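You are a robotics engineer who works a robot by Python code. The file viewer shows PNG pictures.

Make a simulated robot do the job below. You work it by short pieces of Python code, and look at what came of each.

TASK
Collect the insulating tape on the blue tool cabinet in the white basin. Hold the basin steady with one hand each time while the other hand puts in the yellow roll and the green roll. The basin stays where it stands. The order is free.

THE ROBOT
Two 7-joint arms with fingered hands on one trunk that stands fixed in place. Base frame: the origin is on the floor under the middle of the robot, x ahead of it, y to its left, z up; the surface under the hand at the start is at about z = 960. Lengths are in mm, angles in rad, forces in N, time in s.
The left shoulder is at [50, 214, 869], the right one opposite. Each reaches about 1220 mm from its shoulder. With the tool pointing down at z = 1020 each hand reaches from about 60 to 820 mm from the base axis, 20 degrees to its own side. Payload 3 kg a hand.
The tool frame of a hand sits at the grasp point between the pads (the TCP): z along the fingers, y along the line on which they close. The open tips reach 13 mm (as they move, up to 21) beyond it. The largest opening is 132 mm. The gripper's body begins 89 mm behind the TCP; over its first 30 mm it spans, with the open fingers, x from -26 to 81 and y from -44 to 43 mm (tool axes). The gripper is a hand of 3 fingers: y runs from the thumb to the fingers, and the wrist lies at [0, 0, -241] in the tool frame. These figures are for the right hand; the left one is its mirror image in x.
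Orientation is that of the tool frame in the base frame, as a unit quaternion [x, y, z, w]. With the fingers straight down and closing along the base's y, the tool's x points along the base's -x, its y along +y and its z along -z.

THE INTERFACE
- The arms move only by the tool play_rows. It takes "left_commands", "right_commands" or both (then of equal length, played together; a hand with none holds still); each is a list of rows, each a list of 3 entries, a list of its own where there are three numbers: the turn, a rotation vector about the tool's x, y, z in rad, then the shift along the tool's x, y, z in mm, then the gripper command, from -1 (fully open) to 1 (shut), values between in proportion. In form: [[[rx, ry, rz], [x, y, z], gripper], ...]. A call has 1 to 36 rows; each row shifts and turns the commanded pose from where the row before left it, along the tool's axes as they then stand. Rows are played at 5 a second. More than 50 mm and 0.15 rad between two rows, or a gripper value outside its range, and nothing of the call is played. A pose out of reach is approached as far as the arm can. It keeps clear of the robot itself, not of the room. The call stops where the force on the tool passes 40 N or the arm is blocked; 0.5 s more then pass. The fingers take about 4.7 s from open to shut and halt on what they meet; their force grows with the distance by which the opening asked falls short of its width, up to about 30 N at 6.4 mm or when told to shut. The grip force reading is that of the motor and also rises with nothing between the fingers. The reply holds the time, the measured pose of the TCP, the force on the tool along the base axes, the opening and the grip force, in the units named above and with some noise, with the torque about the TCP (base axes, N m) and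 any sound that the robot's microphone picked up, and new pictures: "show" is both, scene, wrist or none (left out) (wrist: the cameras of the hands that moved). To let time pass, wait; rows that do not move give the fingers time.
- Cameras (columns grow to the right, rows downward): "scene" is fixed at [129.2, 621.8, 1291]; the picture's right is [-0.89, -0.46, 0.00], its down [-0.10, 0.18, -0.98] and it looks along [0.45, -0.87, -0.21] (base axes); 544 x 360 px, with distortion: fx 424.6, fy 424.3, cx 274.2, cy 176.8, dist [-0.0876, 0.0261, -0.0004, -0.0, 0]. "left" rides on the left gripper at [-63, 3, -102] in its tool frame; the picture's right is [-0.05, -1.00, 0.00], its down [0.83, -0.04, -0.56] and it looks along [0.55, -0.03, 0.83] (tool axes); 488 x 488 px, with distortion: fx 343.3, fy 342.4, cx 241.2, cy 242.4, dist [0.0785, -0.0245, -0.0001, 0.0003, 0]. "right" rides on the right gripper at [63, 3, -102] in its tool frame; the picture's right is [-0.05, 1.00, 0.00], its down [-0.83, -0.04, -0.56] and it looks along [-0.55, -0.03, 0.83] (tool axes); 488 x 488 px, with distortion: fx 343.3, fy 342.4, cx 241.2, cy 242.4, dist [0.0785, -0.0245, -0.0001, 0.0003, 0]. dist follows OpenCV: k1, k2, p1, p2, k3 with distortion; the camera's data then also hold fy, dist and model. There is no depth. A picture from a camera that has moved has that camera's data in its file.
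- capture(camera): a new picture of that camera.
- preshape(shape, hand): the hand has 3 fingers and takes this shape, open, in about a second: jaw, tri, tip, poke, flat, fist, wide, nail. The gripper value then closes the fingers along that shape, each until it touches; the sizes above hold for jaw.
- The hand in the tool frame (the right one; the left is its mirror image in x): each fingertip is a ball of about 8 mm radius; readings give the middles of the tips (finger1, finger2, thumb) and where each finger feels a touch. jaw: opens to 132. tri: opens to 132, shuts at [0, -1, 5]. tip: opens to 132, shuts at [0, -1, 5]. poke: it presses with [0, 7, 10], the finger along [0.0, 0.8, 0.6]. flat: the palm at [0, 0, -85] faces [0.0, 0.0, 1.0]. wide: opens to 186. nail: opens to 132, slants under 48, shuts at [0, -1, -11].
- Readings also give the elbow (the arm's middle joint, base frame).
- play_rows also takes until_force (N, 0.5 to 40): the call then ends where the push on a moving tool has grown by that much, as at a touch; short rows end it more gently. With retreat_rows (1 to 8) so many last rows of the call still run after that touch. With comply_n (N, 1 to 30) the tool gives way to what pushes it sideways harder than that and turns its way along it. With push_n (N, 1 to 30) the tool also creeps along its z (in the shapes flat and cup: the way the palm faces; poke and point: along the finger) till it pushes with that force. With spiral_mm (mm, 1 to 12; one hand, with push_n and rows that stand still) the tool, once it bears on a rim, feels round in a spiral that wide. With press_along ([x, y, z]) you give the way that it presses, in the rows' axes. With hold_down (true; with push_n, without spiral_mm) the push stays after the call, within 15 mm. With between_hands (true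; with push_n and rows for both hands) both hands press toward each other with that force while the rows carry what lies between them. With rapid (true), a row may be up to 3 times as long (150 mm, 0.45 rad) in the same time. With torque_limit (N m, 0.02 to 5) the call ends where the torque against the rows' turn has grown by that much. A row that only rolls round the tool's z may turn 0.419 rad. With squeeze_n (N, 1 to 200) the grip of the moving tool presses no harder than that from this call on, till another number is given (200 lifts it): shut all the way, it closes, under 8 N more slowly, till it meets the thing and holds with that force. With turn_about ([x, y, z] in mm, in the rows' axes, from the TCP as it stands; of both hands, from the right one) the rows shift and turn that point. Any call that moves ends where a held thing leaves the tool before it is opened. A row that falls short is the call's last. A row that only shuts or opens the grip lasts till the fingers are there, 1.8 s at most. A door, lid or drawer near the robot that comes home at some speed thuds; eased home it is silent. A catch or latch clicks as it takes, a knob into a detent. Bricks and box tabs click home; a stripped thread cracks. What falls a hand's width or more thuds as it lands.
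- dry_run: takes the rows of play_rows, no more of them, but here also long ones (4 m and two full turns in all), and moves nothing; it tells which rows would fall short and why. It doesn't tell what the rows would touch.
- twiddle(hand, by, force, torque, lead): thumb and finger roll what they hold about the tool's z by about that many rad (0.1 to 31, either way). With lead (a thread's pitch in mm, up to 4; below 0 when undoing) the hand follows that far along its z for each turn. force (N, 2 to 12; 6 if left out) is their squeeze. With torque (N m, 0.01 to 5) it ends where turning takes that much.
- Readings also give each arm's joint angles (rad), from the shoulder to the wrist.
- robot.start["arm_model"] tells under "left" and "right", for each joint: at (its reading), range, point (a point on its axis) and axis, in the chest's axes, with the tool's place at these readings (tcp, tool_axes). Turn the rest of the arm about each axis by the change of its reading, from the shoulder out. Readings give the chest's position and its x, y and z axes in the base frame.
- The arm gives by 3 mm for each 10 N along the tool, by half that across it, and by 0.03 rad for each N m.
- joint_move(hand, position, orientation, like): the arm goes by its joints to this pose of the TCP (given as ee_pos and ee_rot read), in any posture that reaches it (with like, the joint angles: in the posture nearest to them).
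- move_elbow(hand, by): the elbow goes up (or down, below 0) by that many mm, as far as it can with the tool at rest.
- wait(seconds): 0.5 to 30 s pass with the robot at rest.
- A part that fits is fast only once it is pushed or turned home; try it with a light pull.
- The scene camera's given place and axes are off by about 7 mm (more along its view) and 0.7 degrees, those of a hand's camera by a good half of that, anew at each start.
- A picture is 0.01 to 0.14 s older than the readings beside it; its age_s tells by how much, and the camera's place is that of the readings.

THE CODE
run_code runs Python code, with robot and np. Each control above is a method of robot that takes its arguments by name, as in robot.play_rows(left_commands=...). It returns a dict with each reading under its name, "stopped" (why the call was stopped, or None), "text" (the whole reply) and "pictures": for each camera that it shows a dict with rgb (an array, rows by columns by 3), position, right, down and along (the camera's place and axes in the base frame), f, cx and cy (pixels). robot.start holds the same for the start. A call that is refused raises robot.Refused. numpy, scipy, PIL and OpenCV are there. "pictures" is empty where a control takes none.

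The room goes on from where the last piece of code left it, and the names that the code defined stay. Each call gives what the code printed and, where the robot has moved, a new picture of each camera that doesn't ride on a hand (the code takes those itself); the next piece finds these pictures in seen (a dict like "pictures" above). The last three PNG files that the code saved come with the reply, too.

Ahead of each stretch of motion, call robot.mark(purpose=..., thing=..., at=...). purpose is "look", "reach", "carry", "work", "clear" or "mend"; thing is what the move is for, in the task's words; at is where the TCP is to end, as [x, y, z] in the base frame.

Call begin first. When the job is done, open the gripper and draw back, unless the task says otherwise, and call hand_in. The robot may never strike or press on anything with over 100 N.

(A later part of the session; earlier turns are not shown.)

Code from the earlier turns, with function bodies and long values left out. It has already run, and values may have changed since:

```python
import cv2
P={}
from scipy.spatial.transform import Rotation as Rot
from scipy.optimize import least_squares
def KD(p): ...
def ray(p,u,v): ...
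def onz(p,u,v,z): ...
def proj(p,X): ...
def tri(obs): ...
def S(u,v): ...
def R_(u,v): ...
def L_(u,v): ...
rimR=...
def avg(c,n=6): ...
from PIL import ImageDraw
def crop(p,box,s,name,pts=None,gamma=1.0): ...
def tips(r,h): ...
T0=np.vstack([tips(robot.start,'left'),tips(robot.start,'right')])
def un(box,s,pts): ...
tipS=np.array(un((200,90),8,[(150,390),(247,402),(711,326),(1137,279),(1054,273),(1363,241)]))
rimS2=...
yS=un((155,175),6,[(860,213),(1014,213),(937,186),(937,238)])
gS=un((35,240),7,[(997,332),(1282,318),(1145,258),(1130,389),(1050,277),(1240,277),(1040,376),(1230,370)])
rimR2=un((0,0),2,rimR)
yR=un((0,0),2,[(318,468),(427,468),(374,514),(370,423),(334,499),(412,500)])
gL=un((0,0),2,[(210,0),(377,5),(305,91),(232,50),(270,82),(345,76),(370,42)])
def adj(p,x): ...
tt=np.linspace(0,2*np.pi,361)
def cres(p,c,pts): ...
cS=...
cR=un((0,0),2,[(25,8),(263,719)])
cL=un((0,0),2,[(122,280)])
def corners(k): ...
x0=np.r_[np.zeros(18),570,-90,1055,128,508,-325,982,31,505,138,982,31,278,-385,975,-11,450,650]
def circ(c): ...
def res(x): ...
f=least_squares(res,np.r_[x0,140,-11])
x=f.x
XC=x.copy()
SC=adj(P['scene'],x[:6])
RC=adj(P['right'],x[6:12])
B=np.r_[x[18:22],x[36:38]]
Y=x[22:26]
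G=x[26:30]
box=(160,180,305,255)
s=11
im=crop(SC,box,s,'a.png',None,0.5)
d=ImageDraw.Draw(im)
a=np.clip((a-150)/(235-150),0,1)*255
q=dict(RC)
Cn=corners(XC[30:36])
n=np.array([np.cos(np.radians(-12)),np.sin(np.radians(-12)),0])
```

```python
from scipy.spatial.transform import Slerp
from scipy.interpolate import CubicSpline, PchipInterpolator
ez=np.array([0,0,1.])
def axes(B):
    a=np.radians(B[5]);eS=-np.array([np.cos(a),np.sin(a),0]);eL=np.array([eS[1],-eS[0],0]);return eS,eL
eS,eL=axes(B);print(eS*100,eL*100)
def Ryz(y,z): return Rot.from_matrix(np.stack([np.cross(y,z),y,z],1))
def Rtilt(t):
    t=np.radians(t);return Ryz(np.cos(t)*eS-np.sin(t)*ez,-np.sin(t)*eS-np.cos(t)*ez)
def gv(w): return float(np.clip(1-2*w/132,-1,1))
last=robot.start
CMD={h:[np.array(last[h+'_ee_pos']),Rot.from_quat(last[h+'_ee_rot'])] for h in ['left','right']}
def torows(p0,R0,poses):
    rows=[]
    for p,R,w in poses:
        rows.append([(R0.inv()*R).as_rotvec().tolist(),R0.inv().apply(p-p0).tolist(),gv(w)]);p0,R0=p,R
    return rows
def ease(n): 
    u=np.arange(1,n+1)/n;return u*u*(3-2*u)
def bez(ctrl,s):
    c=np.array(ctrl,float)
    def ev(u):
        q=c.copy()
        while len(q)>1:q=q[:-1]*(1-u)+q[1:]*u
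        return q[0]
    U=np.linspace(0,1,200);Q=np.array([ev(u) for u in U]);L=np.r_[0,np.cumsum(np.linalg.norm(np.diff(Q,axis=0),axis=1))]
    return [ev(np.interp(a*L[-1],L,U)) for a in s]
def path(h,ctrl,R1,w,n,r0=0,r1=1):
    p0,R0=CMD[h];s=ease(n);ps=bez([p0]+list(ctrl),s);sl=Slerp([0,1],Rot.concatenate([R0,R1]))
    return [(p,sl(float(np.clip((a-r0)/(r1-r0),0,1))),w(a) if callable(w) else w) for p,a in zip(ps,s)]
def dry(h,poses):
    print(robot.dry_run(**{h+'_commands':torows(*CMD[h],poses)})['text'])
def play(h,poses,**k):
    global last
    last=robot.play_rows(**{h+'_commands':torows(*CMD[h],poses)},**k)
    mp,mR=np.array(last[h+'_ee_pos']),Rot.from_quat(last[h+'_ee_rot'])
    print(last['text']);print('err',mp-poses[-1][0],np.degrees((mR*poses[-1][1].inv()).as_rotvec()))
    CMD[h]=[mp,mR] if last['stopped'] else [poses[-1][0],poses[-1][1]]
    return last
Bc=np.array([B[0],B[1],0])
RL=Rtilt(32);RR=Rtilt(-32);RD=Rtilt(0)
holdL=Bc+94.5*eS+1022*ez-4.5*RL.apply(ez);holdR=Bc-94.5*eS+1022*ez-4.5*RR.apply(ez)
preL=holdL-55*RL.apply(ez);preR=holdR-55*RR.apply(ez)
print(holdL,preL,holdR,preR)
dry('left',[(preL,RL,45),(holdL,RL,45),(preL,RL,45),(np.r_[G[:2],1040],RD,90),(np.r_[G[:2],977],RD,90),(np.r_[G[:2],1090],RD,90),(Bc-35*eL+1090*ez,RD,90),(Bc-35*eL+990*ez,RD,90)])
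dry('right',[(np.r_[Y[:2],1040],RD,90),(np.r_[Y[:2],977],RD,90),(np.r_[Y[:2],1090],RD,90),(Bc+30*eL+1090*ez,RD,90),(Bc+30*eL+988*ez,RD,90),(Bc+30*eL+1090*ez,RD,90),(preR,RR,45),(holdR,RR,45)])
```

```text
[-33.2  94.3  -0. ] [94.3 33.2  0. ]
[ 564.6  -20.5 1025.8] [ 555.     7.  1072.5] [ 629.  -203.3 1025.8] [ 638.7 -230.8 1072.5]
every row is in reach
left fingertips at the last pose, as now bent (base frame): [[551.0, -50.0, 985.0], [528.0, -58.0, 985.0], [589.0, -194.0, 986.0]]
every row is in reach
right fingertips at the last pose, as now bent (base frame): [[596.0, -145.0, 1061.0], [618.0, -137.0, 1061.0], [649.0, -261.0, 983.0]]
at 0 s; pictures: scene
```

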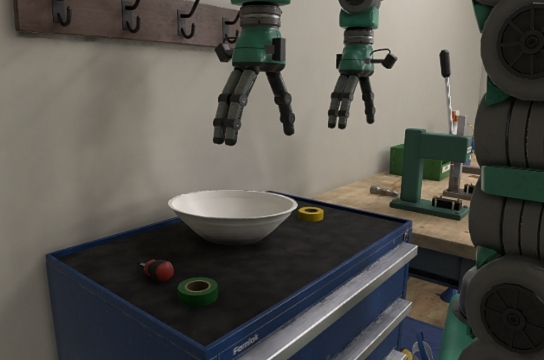

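```python
robot.mark(purpose='reach',thing='white basin',at=holdL.tolist())
ps=path('left',[preL-60*RL.apply(ez),preL],RL,42,16,0,.9)
play('left',ps)
pl=avg('left',3);sc=adj(avg('scene',3),XC[:6]);pr=adj(avg('right',3),XC[6:12])
crop(pl,(0,0,488,488),2,'a.png',proj(pl,circ(B))[::5])
crop(sc,(120,80,330,260),6,'b.png',proj(sc,tips(last,'left')),.7)
crop(pr,(0,0,488,488),2,'c.png',proj(pr,tips(last,'left')),.7)
```

```text
clock: 3.6
left_ee_pos: [555.9, 6.6, 1072.0]
left_ee_rot: [-0.16, 0.948, -0.273, 0.045]
left_wrist_force: [0.5, -0.3, 0.1]
left_ft_torque: [-0.01, 0.04, -0.03]
left_grip_width: 42.5
left_grasp_force: 0.0
left_shape: jaw
left_fingertips: [[-12.7, 29.5, 5.5], [12.1, 29.2, 5.1], [0.5, -30.4, 4.3]]
left_joint angles: [-0.316, 0.054, 0.232, 0.433, 0.033, 0.314, 2.058]
left_elbow: [301.7, 252.4, 1417.5]
right_ee_pos: [372.2, -228.6, 1220.4]
right_ee_rot: [0.094, 0.996, 0.0, 0.0]
right_wrist_force: [-0.5, 0.3, 0.3]
right_ft_torque: [-0.03, -0.01, -0.02]
right_grip_width: 131.8
right_grasp_force: 0.1
right_shape: jaw
right_fingertips: [[12.2, 74.5, 4.4], [-12.4, 74.6, 5.4], [0.1, -74.3, 3.9]]
right_joint angles: [-0.089, -0.054, 0.07, 0.363, -0.145, 0.616, -1.311]
right_elbow: [120.9, -244.3, 1509.7]
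left joints allow a turn about the tool's z of: [5.585, -1.396]
chest position: [0.2, 0.6, 953.1]
chest axes: [[1.0, 0.0, 0.0], [0.0, 1.0, 0.0], [0.0, 0.0, 1.0]]
err [ 0.9 -0.4 -0.5] [-0.1  0.1 -0.3]
at 4 s; pictures: scene, a.png, b.png, c.png
```

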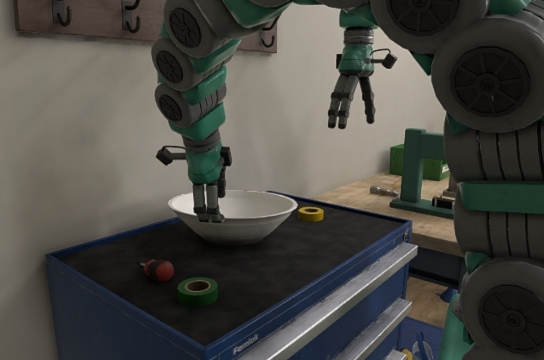

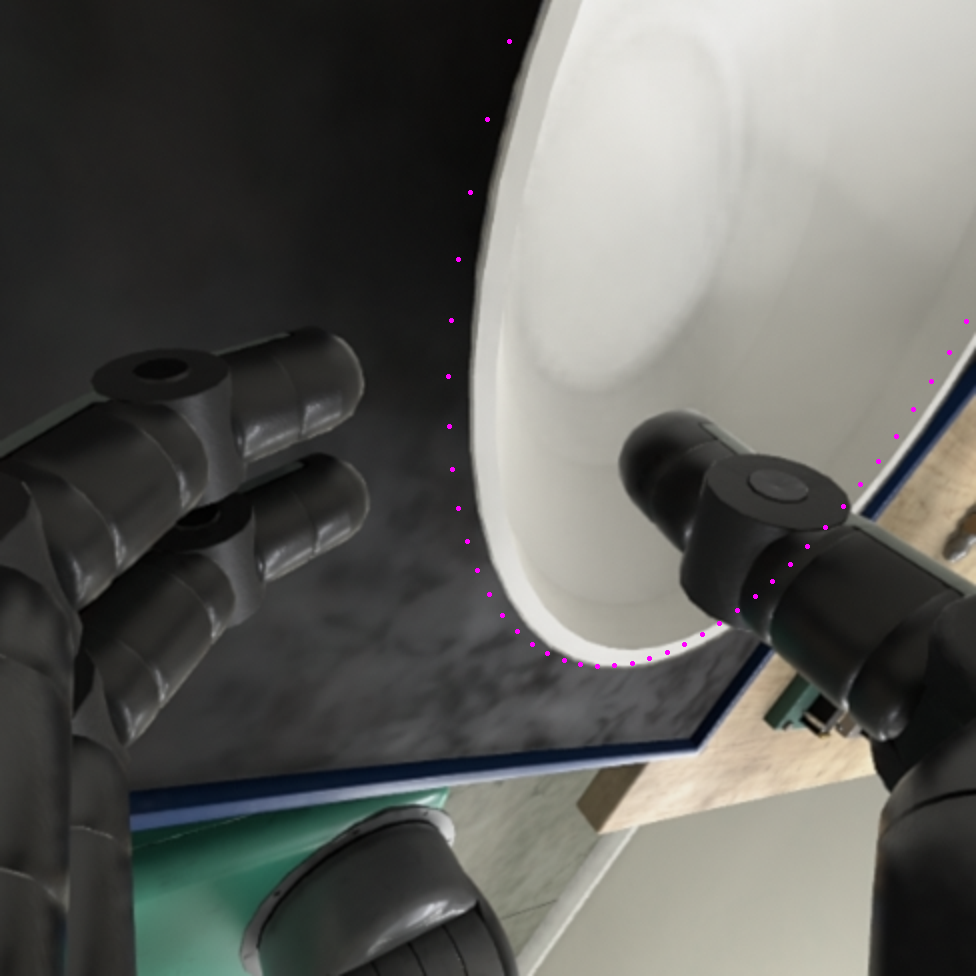

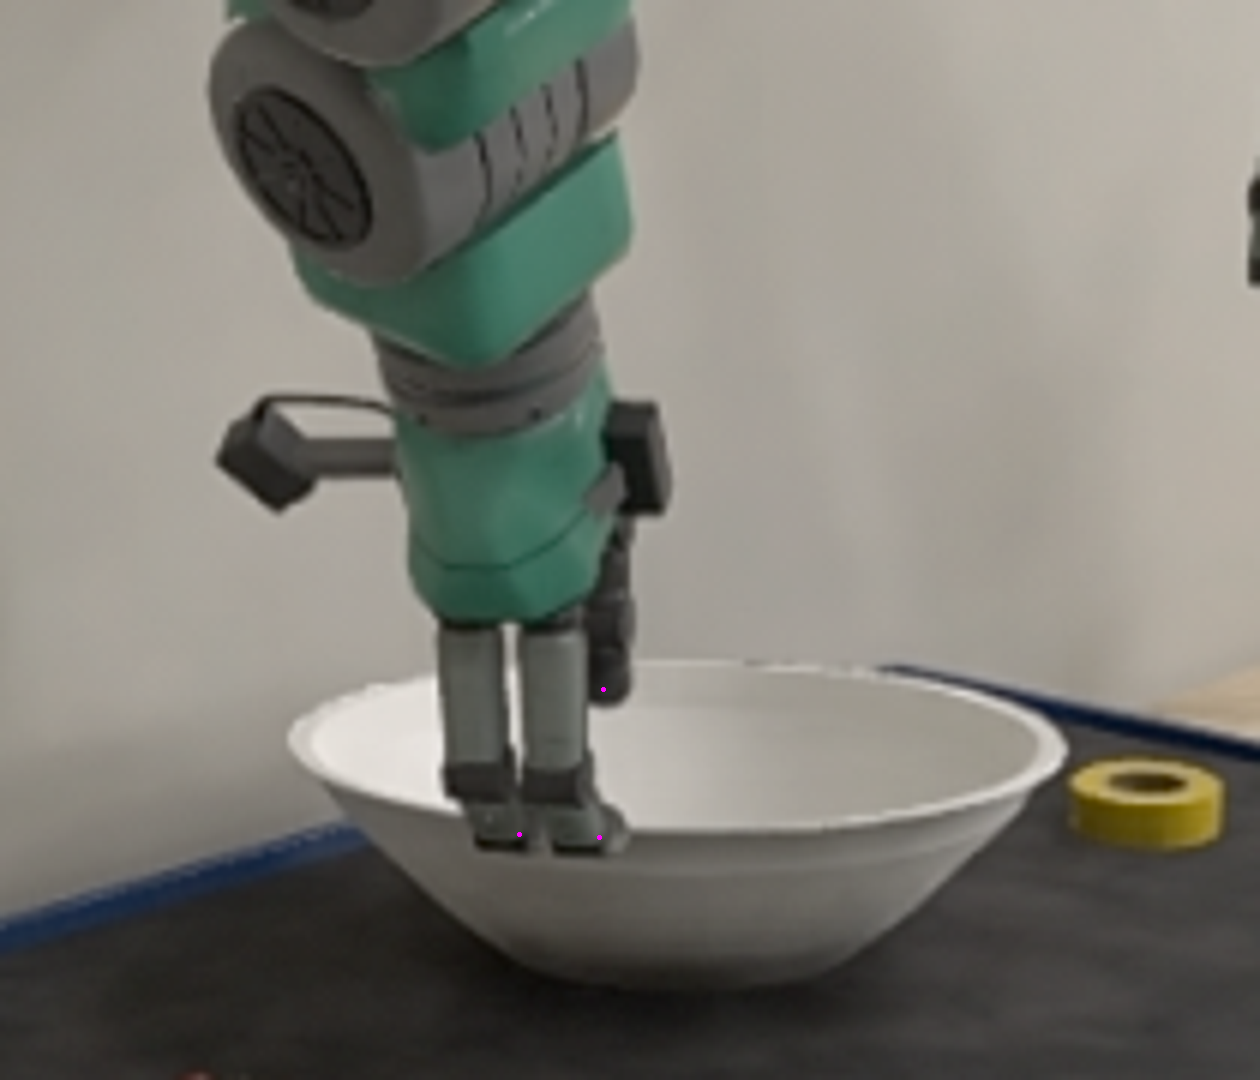

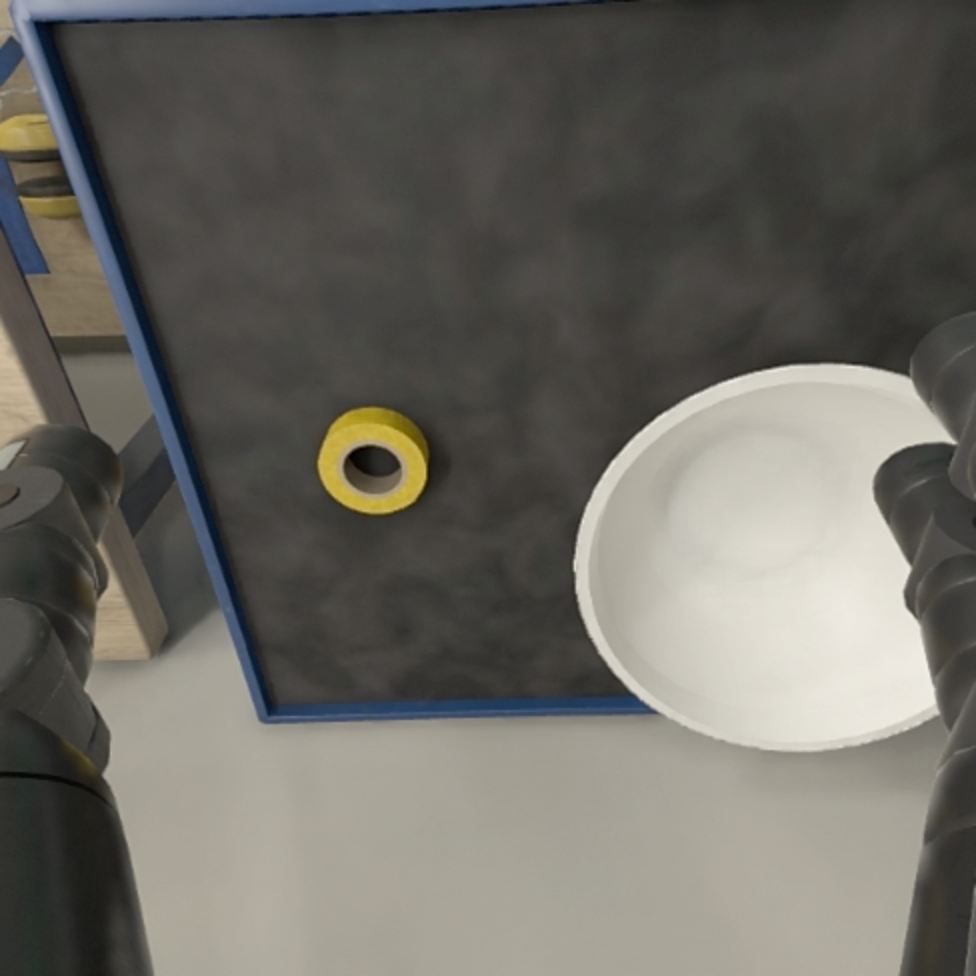

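```python
TL1=tips(last,'left');pl1=pl
print(proj(pl,TL1)*2+.5)
def adjl(p,x):
    M=np.stack([p['right'],p['down'],p['along']],1);return adj(p,np.r_[M@x[:3],M@x[3:6]])
rimL1=un((0,0),2,[(546,0),(520,75),(497,160),(481,250),(472,340),(470,420),(477,510),(495,580),(530,633),(575,660),(625,668),(680,656),(720,637),(870,511),(920,443),(970,367)])
tipL1=np.array(un((0,0),2,[(318,383),(329,497),(664,460)]))
cL1=un((0,0),2,[(699,746)])
def res(x):
    s=adj(P['scene'],x[0:6]);r=adjl(P['right'],x[6:12]);l=adjl(P['left'],x[12:18]);l1=adjl(pl1,x[12:18])
    B=np.r_[x[18:22],x[36:38]];Y=x[22:26];G=x[26:30];Cn=corners(x[30:36])
    o=[x[0:3]/7,x[3:6]/.6,x[6:9]/3,x[9:12]/.35,x[12:15]/3,x[15:18]/.35]
    o+=[(proj(s,T0)-tipS).ravel()/.7,cres(s,B,rimS2)/.6,cres(r,B,rimR2)/.7,cres(s,Y,yS)/.5,cres(r,Y,yR)/.6,cres(s,G,gS)/.5,cres(l,G,gL)/.6]
    o+=[(proj(s,Cn)-cS).ravel()/1.2,(proj(r,Cn[:2])-cR).ravel()/1.5,(proj(l,Cn[2])-cL).ravel()/1.5]
    o+=[cres(l1,B,rimL1)/1.,(proj(l1,Cn[0])-cL1).ravel()/1.5,(proj(l1,TL1)-tipL1).ravel()/3]
    return np.concatenate(o)
f=least_squares(res,np.r_[XC[:6],np.zeros(12),XC[18:]]);x=f.x
print(x[:18].reshape(3,6));print('B',x[18:22],x[36:],'Y',x[22:26],'G',x[26:30],x[30:36]);print(f.fun)
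print(np.sqrt(np.diag(np.linalg.inv(f.jac.T@f.jac)))[18:])
l1=adjl(pl1,x[12:18]);Bn=np.r_[x[18:22],x[36:38]]
crop(l1,(0,0,488,488),3,'a.png',np.vstack([proj(l1,circ(Bn))[::5],proj(l1,TL1),proj(l1,circ([Bn[0],Bn[1],964,Bn[3]*.4,Bn[4]*.4,Bn[5]]))[::10],proj(l1,circ([Bn[0],Bn[1],1022,Bn[3]*.84,Bn[4]*.84,Bn[5]]))[::5]]))
```

```text
[[296.2 363.6]
 [310.6 487. ]
 [636.4 450.8]]
[[-8.9  6.3  0.8  0.2  0.6 -0.5]
 [-1.4  0.4  3.3  0.2 -0.3 -0.1]
 [-4.1 -4.1  6.7 -0.8 -0.1 -0.1]]
B [ 599.  -112.4 1042.5  113.4] [140.3 -69.9] Y [ 505.4 -331.6  979.9   31.8] G [503.5 140.6 982.1  32. ] [ 267.2 -396.4  972.3  -11.9  448.3  668.5]
[-1.3  0.9  0.1  0.4  1.  -0.9 -0.5  0.1  1.1  0.6 -0.9 -0.4 -1.4 -1.4
  2.2 -2.4 -0.2 -0.3  0.1  0.6  1.5  0.1  0.4  0.2  0.5  0.5 -0.7  1.1
  0.3 -0.1 -0.6  1.1  1.   0.4 -0.2  0.2 -0.4 -1.2  0.4  0.5  1.1  1.2
  0.6  0.5  0.1 -1.5 -0.2 -0.9  0.1  0.7  0.3  0.6 -0.1 -1.1  0.5 -0.6
 -0.3 -0.5  0.2  0.8  0.3  0.8  0.4  1.6  1.1 -0.5  0.7  0.1 -0.5  0.5
 -1.4 -1.1  0.2  0.2 -0.2  0.3 -1.3 -0.7  0.5 -0.1  1.2 -0.4  1.3  0.2
 -1.3  0.3  1.3 -0.9 -0.1 -0.4 -0.6  0.3 -0.4  0.4  0.3  0.1  0.4 -0.3
  0.9 -0.3 -1.   0.4  1.   0.3 -0.6 -0.8  0.1  1.3  0.6 -1.2 -0.9 -0.5
 -0.2  2.4  0.8 -0.1  0.7  0.7 -1.1 -1.9 -0.7  0.5  1.1  0.5]
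[1.2 1.1 0.9 0.8 1.7 2.4 1.7 0.4 1.1 1.  1.2 0.3 1.7 3.2 1.8 0.2 4.6 3.5
 0.9 0.9]
at 4 s; pictures: a.png
```

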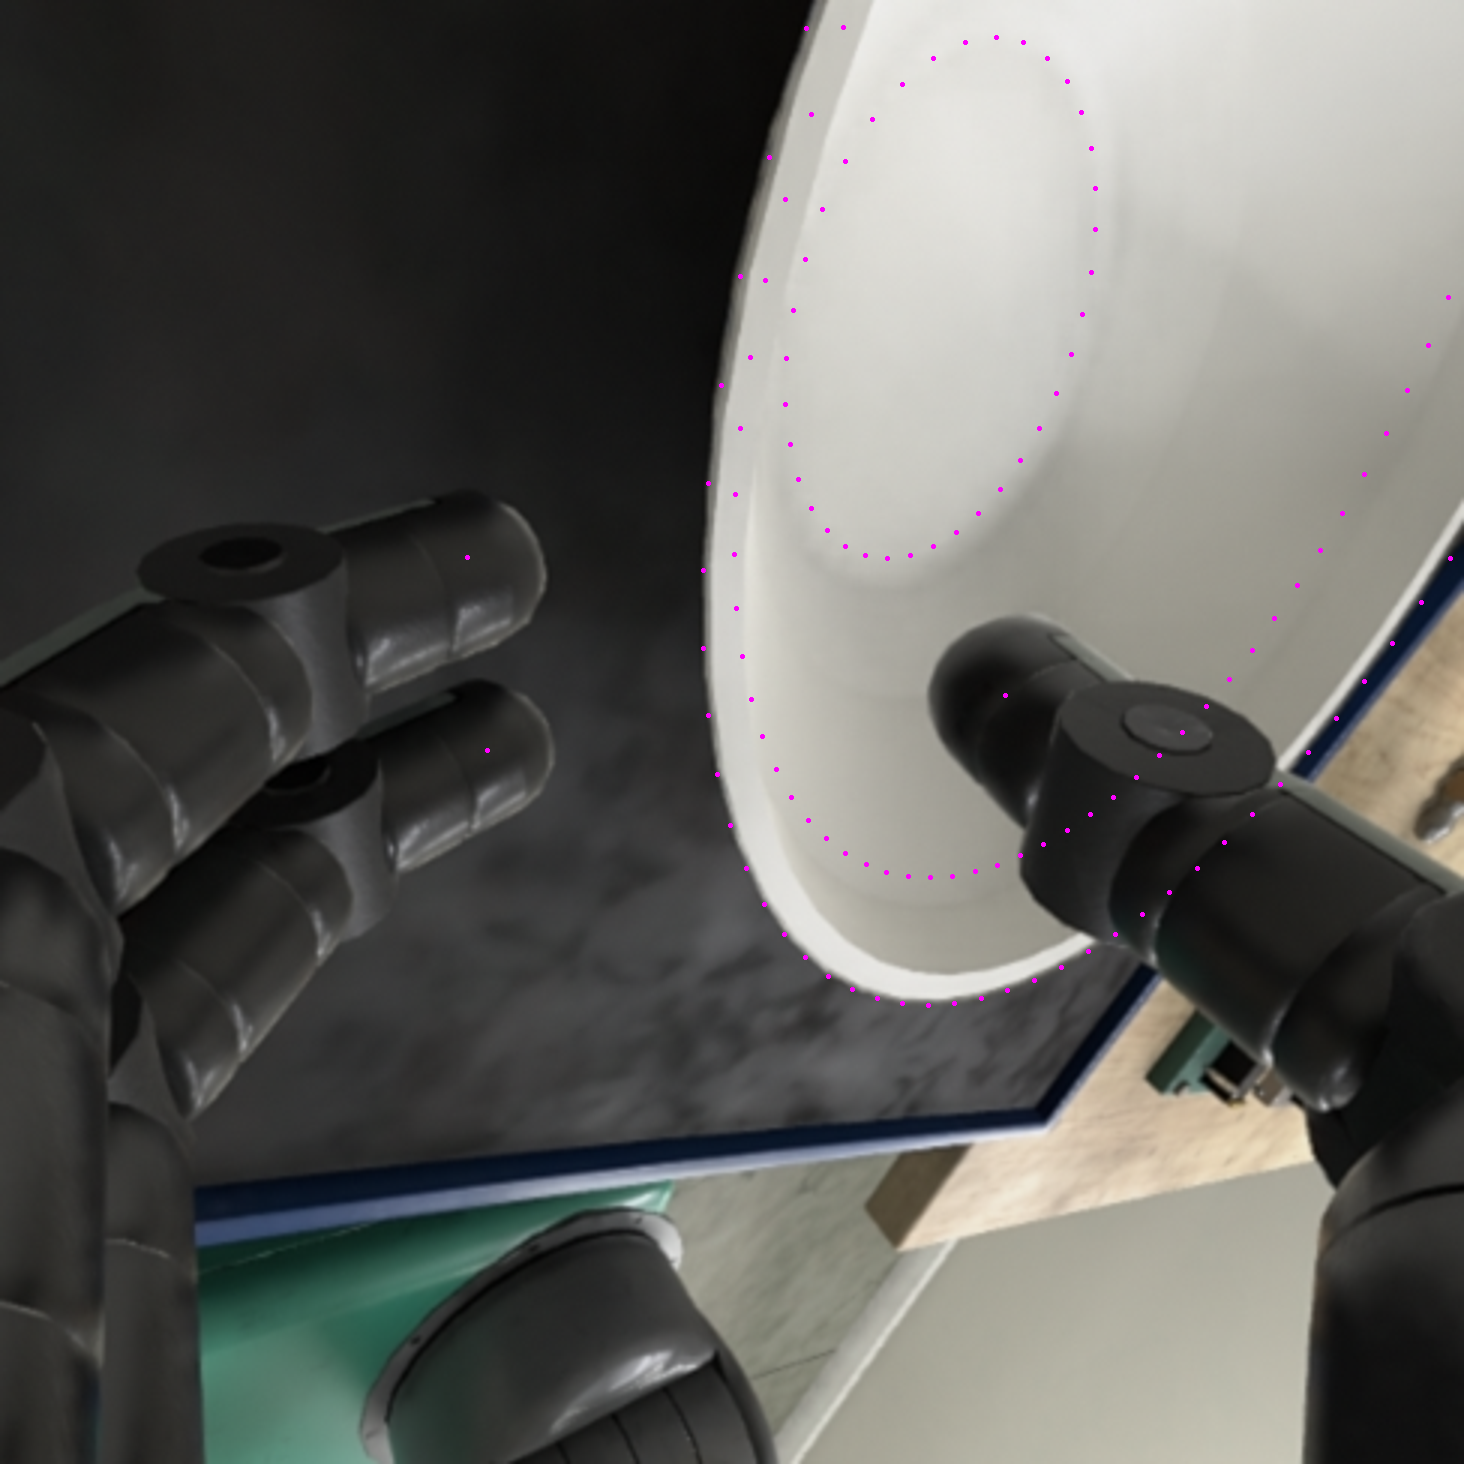

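```python
XC=x.copy();B=Bn;Y=x[22:26];G=x[26:30];eS,eL=axes(B);Bc=np.array([B[0],B[1],0])
RL=Rtilt(29);RR=Rtilt(-29);RD=Rtilt(0)
holdL=Bc+96*eS+1023*ez-4.5*RL.apply(ez)
robot.mark(purpose='reach',thing='white basin',at=holdL.tolist())
play('left',path('left',[holdL],RL,lambda a:42-14*a,7))
if not last['stopped']:
    robot.mark(purpose='work',thing='white basin',at=holdL.tolist())
    play('left',[(holdL,RL,0)]*3,squeeze_n=10)
def look(Bb=None):
    global pl,pr,sc
    Bb=B if Bb is None else Bb
    pl=avg('left',3);sc=avg('scene',3);pr=avg('right',3)
    a=adjl(pl,XC[12:18]);b=adj(sc,XC[:6]);c=adjl(pr,XC[6:12])
    def vis(p):
        Q=np.vstack([circ(Bb)[::6],circ(Y)[::20],circ(G)[::20]]);D=Q-p['position'];m=(D@p['along'])/np.linalg.norm(D,axis=1)>.68
        return proj(p,Q[m]) if m.any() else None
    crop(a,(0,0,488,488),2,'a.png',vis(a));crop(b,(120,100,380,320),5,'b.png',vis(b),.7);crop(c,(0,0,488,488),2,'c.png',vis(c))
look()
```

```text
clock: 5.5
left_ee_pos: [565.5, -19.5, 1027.9]
left_ee_rot: [-0.168, 0.953, -0.247, 0.044]
left_wrist_force: [0.8, -0.4, 0.6]
left_ft_torque: [-0.02, 0.01, 0.03]
left_grip_width: 27.0
left_grasp_force: 0.1
left_shape: jaw
left_fingertips: [[-12.5, 21.7, 4.5], [11.8, 22.0, 5.4], [0.0, -23.6, 3.3]]
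left_joint angles: [-0.353, 0.08, 0.194, 0.44, 0.066, 0.281, 2.084]
left_elbow: [324.2, 213.4, 1399.3]
right_ee_pos: [372.3, -228.5, 1220.4]
right_ee_rot: [0.094, 0.996, 0.0, 0.0]
right_wrist_force: [0.2, 1.1, -0.8]
right_ft_torque: [0.02, 0.01, 0.0]
right_grip_width: 131.8
right_grasp_force: 0.1
right_shape: jaw
right_fingertips: [[12.2, 74.5, 4.4], [-12.4, 74.6, 5.4], [0.1, -74.3, 3.9]]
right_joint angles: [-0.089, -0.054, 0.07, 0.363, -0.145, 0.616, -1.311]
right_elbow: [120.9, -244.3, 1509.7]
left joints allow a turn about the tool's z of: [5.585, -1.396]
chest position: [0.2, 0.6, 953.1]
chest axes: [[1.0, 0.0, 0.0], [0.0, 1.0, 0.0], [0.0, 0.0, 1.0]]
err [0.2 0.7 1. ] [-0.  -0.1 -0.1]
clock: 7.3
left_ee_pos: [565.6, -19.7, 1027.5]
left_ee_rot: [-0.168, 0.954, -0.245, 0.043]
left_wrist_force: [0.1, -0.6, 0.5]
left_mean force: [-0.25, 0.09, -0.17]
left_ft_torque: [0.04, -0.01, 0.01]
left_grip_width: 0.1
left_grasp_force: 9.7
left_shape: jaw
left_fingertips: [[-11.8, 6.4, 5.0], [12.2, 7.5, 4.8], [-0.6, -8.2, 3.6]]
left_touch: [[-12.7, 1.2, 5.8], [12.5, 1.0, 5.9], [-0.1, -2.4, 3.0]]
left_joint angles: [-0.353, 0.08, 0.192, 0.44, 0.068, 0.281, 2.086]
left_elbow: [328.9, 212.4, 1400.1]
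right_ee_pos: [372.3, -228.5, 1220.4]
right_ee_rot: [0.094, 0.996, 0.0, 0.0]
right_wrist_force: [-0.2, 0.3, -0.5]
right_mean force: [0.09, -0.38, 0.0]
right_ft_torque: [-0.01, -0.07, 0.0]
right_grip_width: 131.8
right_grasp_force: 0.1
right_shape: jaw
right_fingertips: [[12.2, 74.5, 4.4], [-12.4, 74.6, 5.4], [0.1, -74.3, 3.9]]
right_joint angles: [-0.089, -0.054, 0.07, 0.363, -0.145, 0.616, -1.311]
right_elbow: [120.9, -244.3, 1509.7]
left joints allow a turn about the tool's z of: [5.585, -1.396]
chest position: [0.2, 0.6, 953.1]
chest axes: [[1.0, 0.0, 0.0], [0.0, 1.0, 0.0], [0.0, 0.0, 1.0]]
err [0.3 0.5 0.6] [ 0.2  0.1 -0.1]
at 7 s; pictures: scene, a.png, b.png, c.png
```

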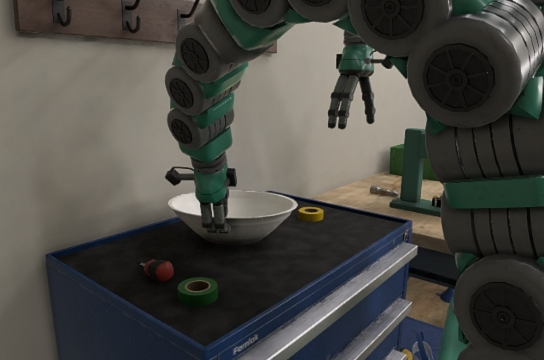

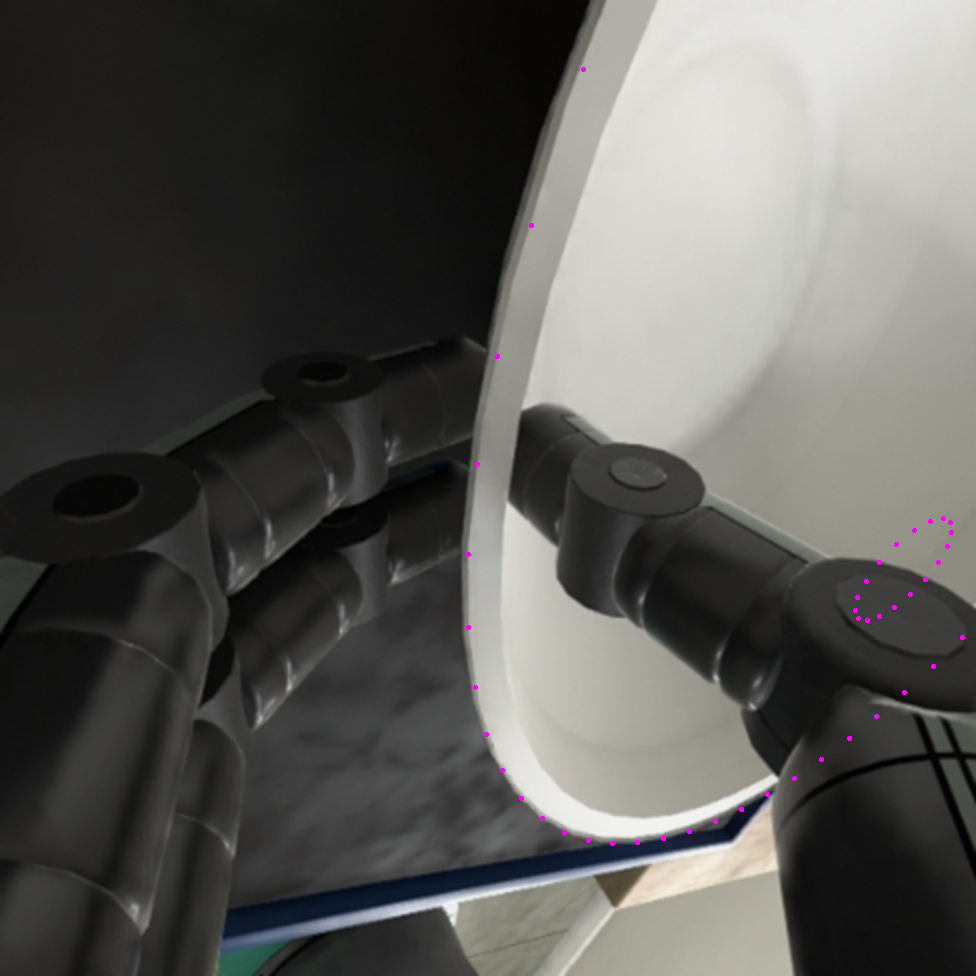

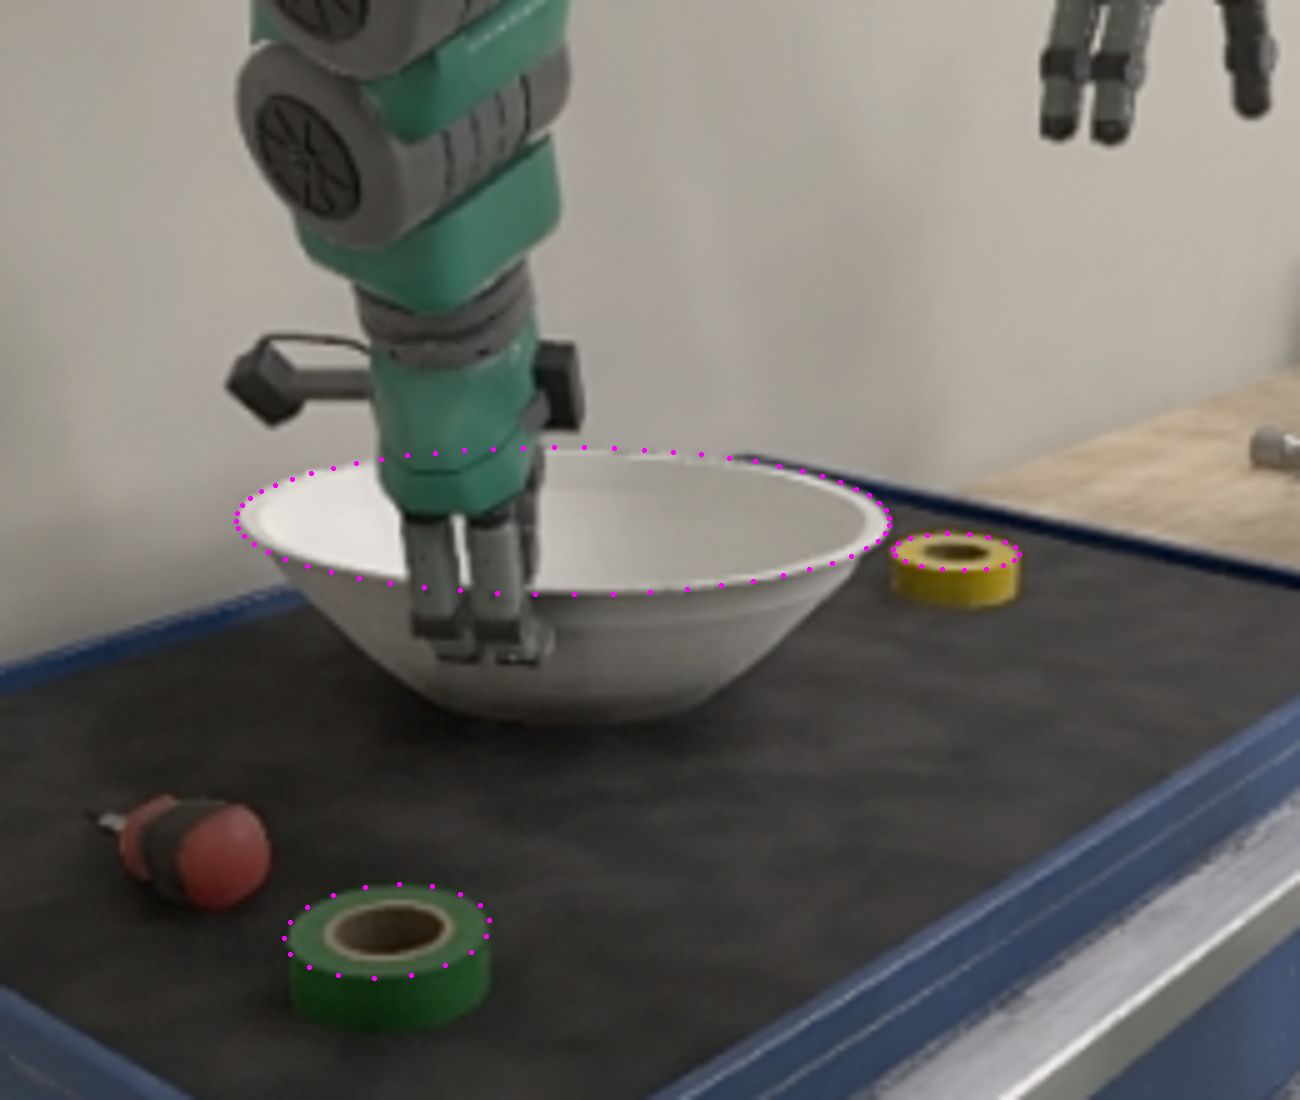

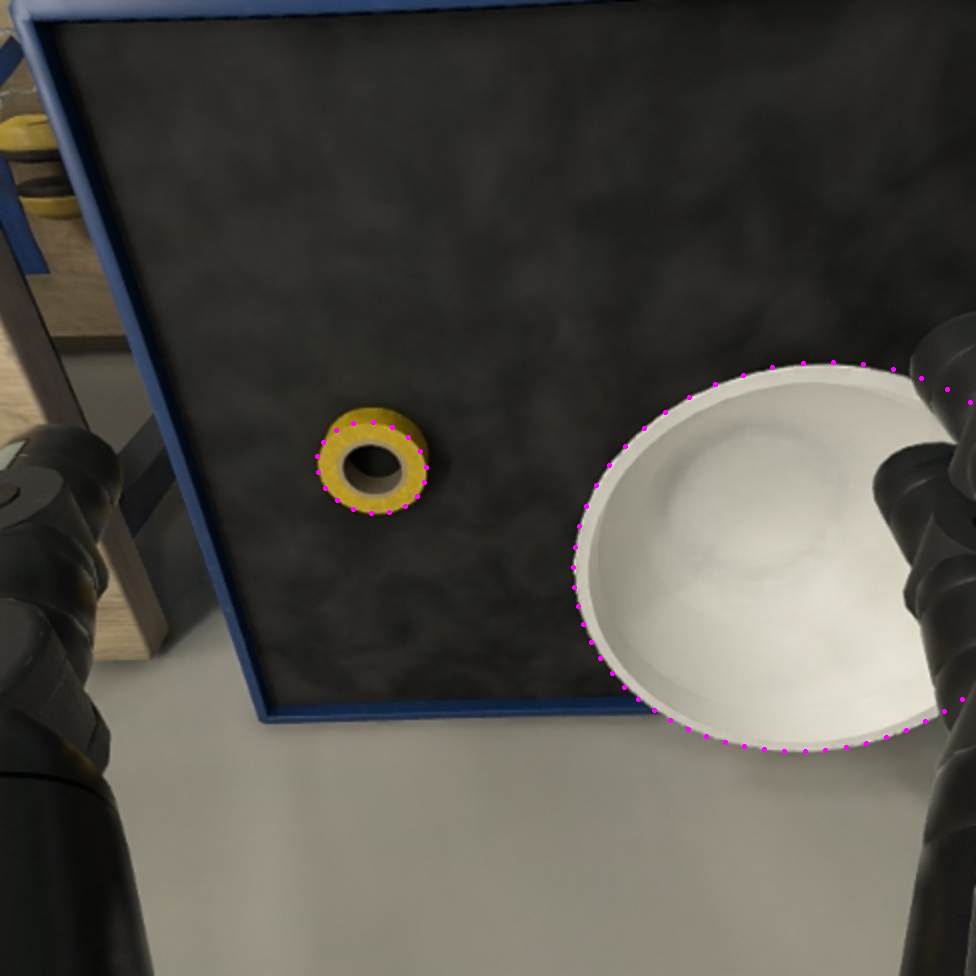

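```python
def play(h,poses,**k):
    global last
    last=robot.play_rows(**{h+'_commands':torows(*CMD[h],poses)},**k)
    mp,mR=np.array(last[h+'_ee_pos']),Rot.from_quat(last[h+'_ee_rot'])
    print('\n'.join(l for l in last['text'].split('\n') if not any(s in l for s in ['chest','shape','joint','elbow','torque','_rot'])))
    print('stopped',last['stopped'],'err',mp-poses[-1][0],np.degrees((mR*poses[-1][1].inv()).as_rotvec()),'\n')
    CMD[h]=[mp,mR] if last['stopped'] else [poses[-1][0],poses[-1][1]]
    return last
gY=np.r_[Y[:2],977.]
robot.mark(purpose='reach',thing='yellow roll',at=gY.tolist())
play('right',path('right',[gY+150*ez,gY+45*ez],RD,86,13,0,.9))
look()
```

```text
clock: 10.4
left_ee_pos: [565.6, -19.6, 1027.7]
left_wrist_force: [0.7, 0.0, -0.4]
left_grip_width: 0.1
left_grasp_force: 9.5
left_fingertips: [[-11.8, 6.4, 5.0], [12.2, 7.5, 4.8], [-0.6, -8.2, 3.6]]
left_touch: [[-12.1, 0.9, 6.1], [11.5, 0.5, 6.3], [-0.1, -1.9, 3.3]]
right_ee_pos: [504.4, -330.6, 1022.7]
right_wrist_force: [-0.1, -0.2, -0.5]
right_grip_width: 84.7
right_grasp_force: 0.1
right_fingertips: [[12.1, 50.9, 5.6], [-13.0, 51.1, 4.8], [0.0, -51.9, 4.1]]
stopped None err [-1.   1.   0.7] [ 0.1 -0.1  0.1]
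at 11 s; pictures: scene, a.png, b.png, c.png
```

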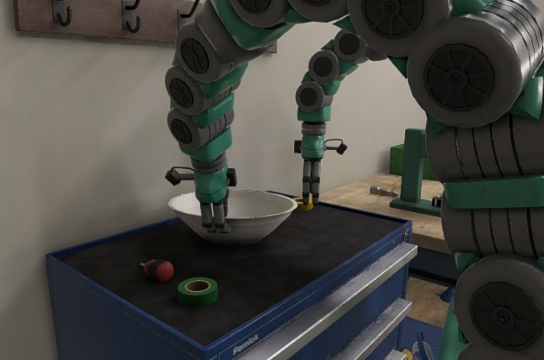

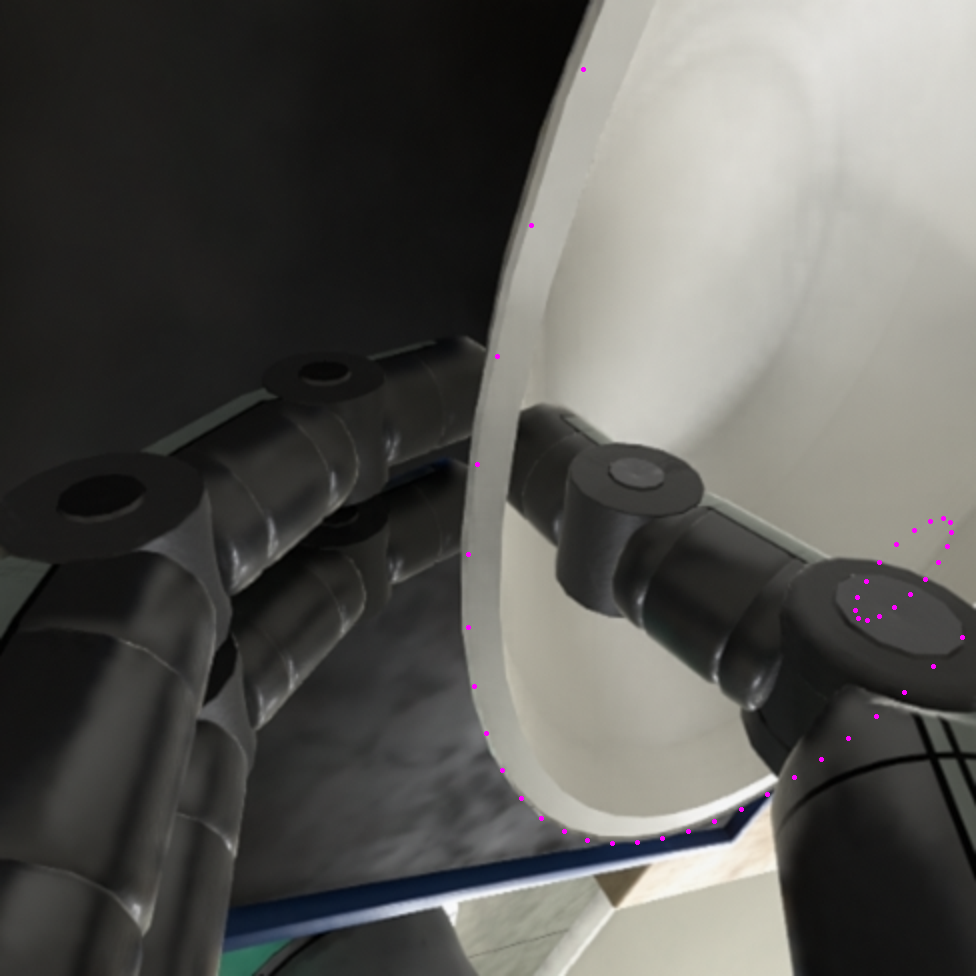

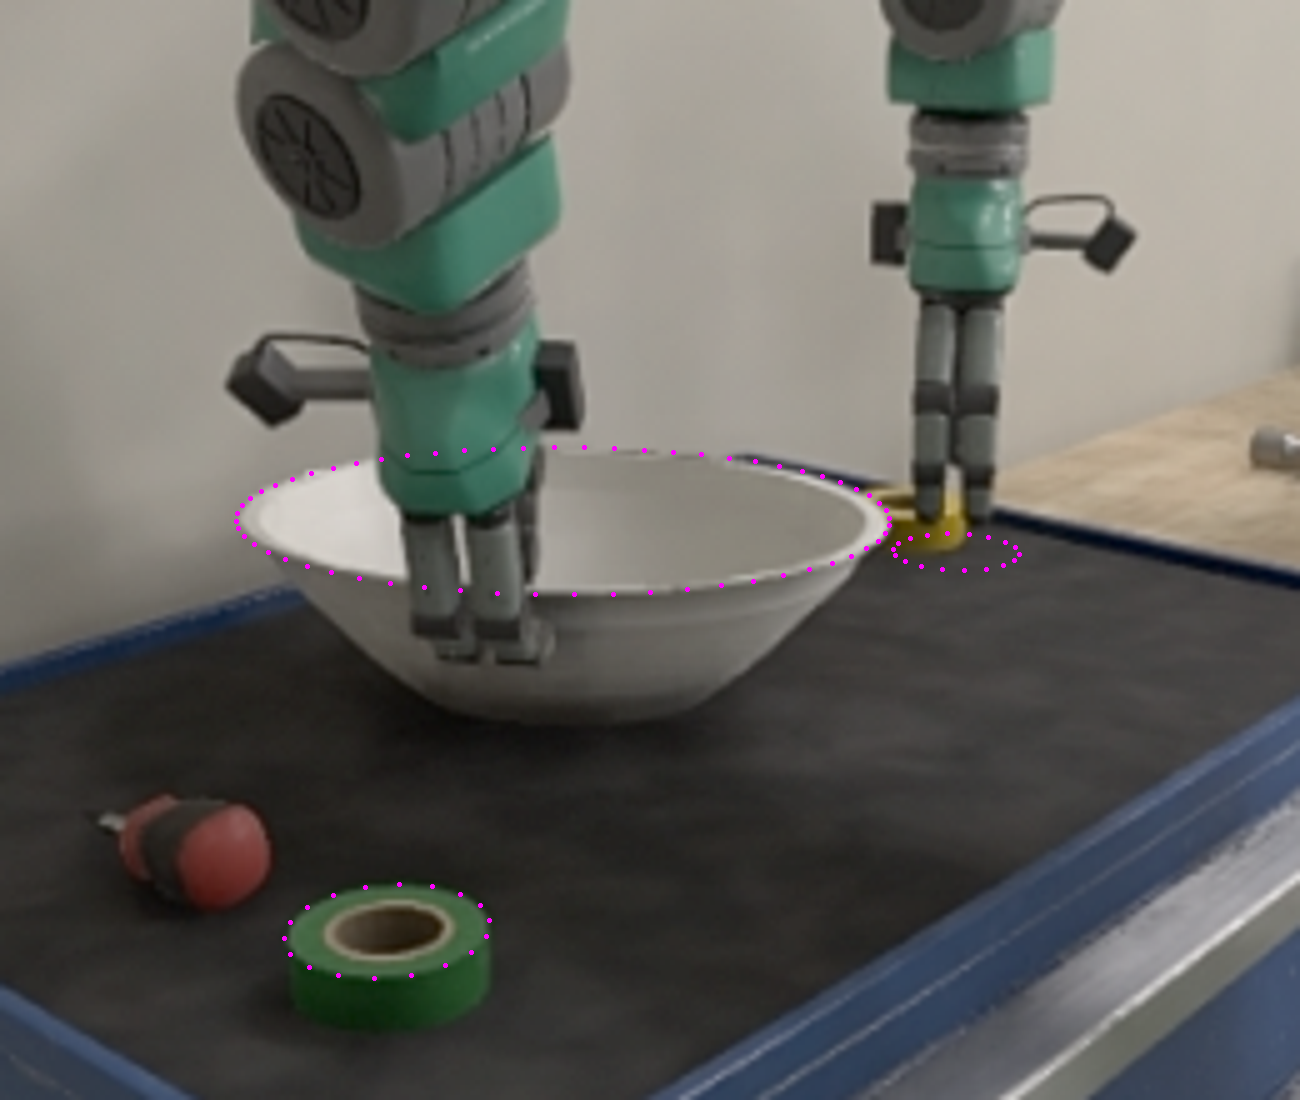

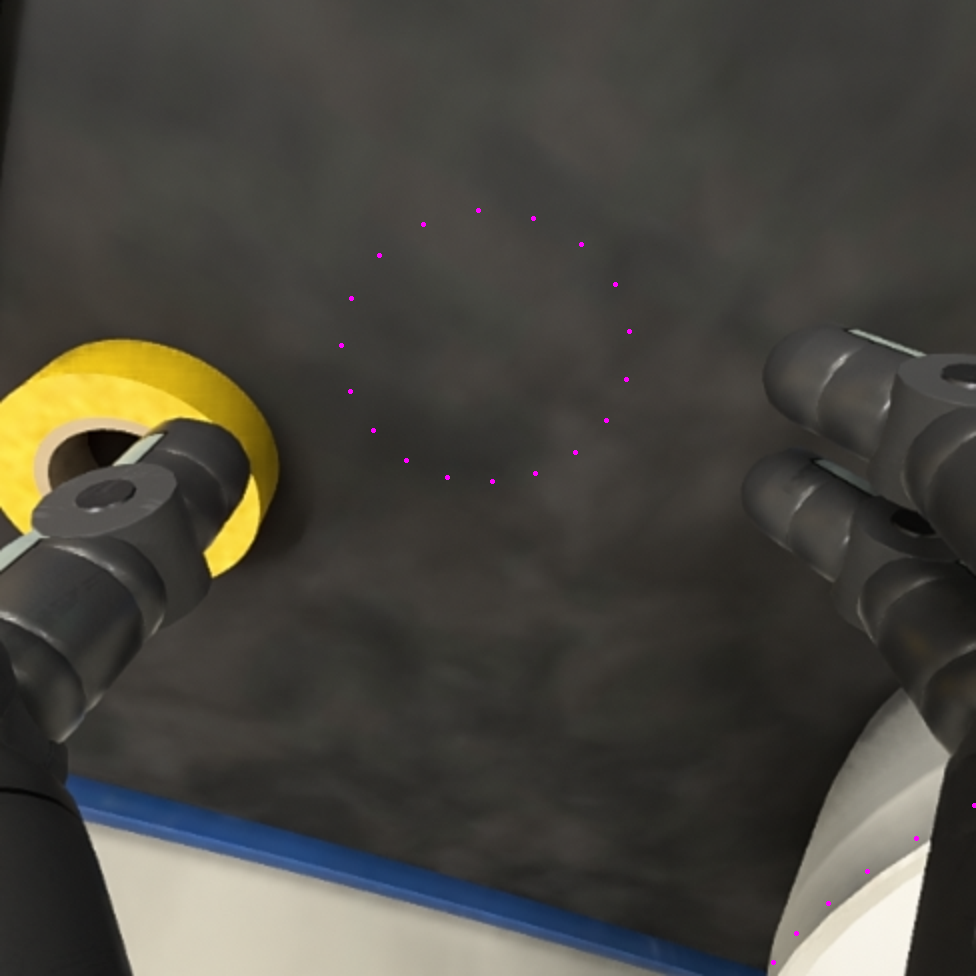

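```python
pr1=pr;TR1=tips(last,'right')
pr2=avg('right',4)
def ymask(p):
    h=cv2.cvtColor(p['rgb'],cv2.COLOR_RGB2HSV);return ((h[...,0]>18)&(h[...,0]<35)&(h[...,1]>120)&(h[...,2]>70))
for p in (pr1,pr2): m=ymask(p);print(m.sum(),np.argwhere(m).mean(0))
c=adjl(pr2,XC[6:12])
crop(c,(0,150,170,310),7,'a.png')
crop(adj(sc,XC[:6]),(270,180,350,230),14,'b.png',None,.7)
print(proj(c,TR1)*2+.5)
```

```text
6433 [211.6  67.2]
6402 [211.5  67.1]
[[804.  365.6]
 [778.  495.6]
 [199.  461.7]]
at 11 s; pictures: a.png, b.png
```

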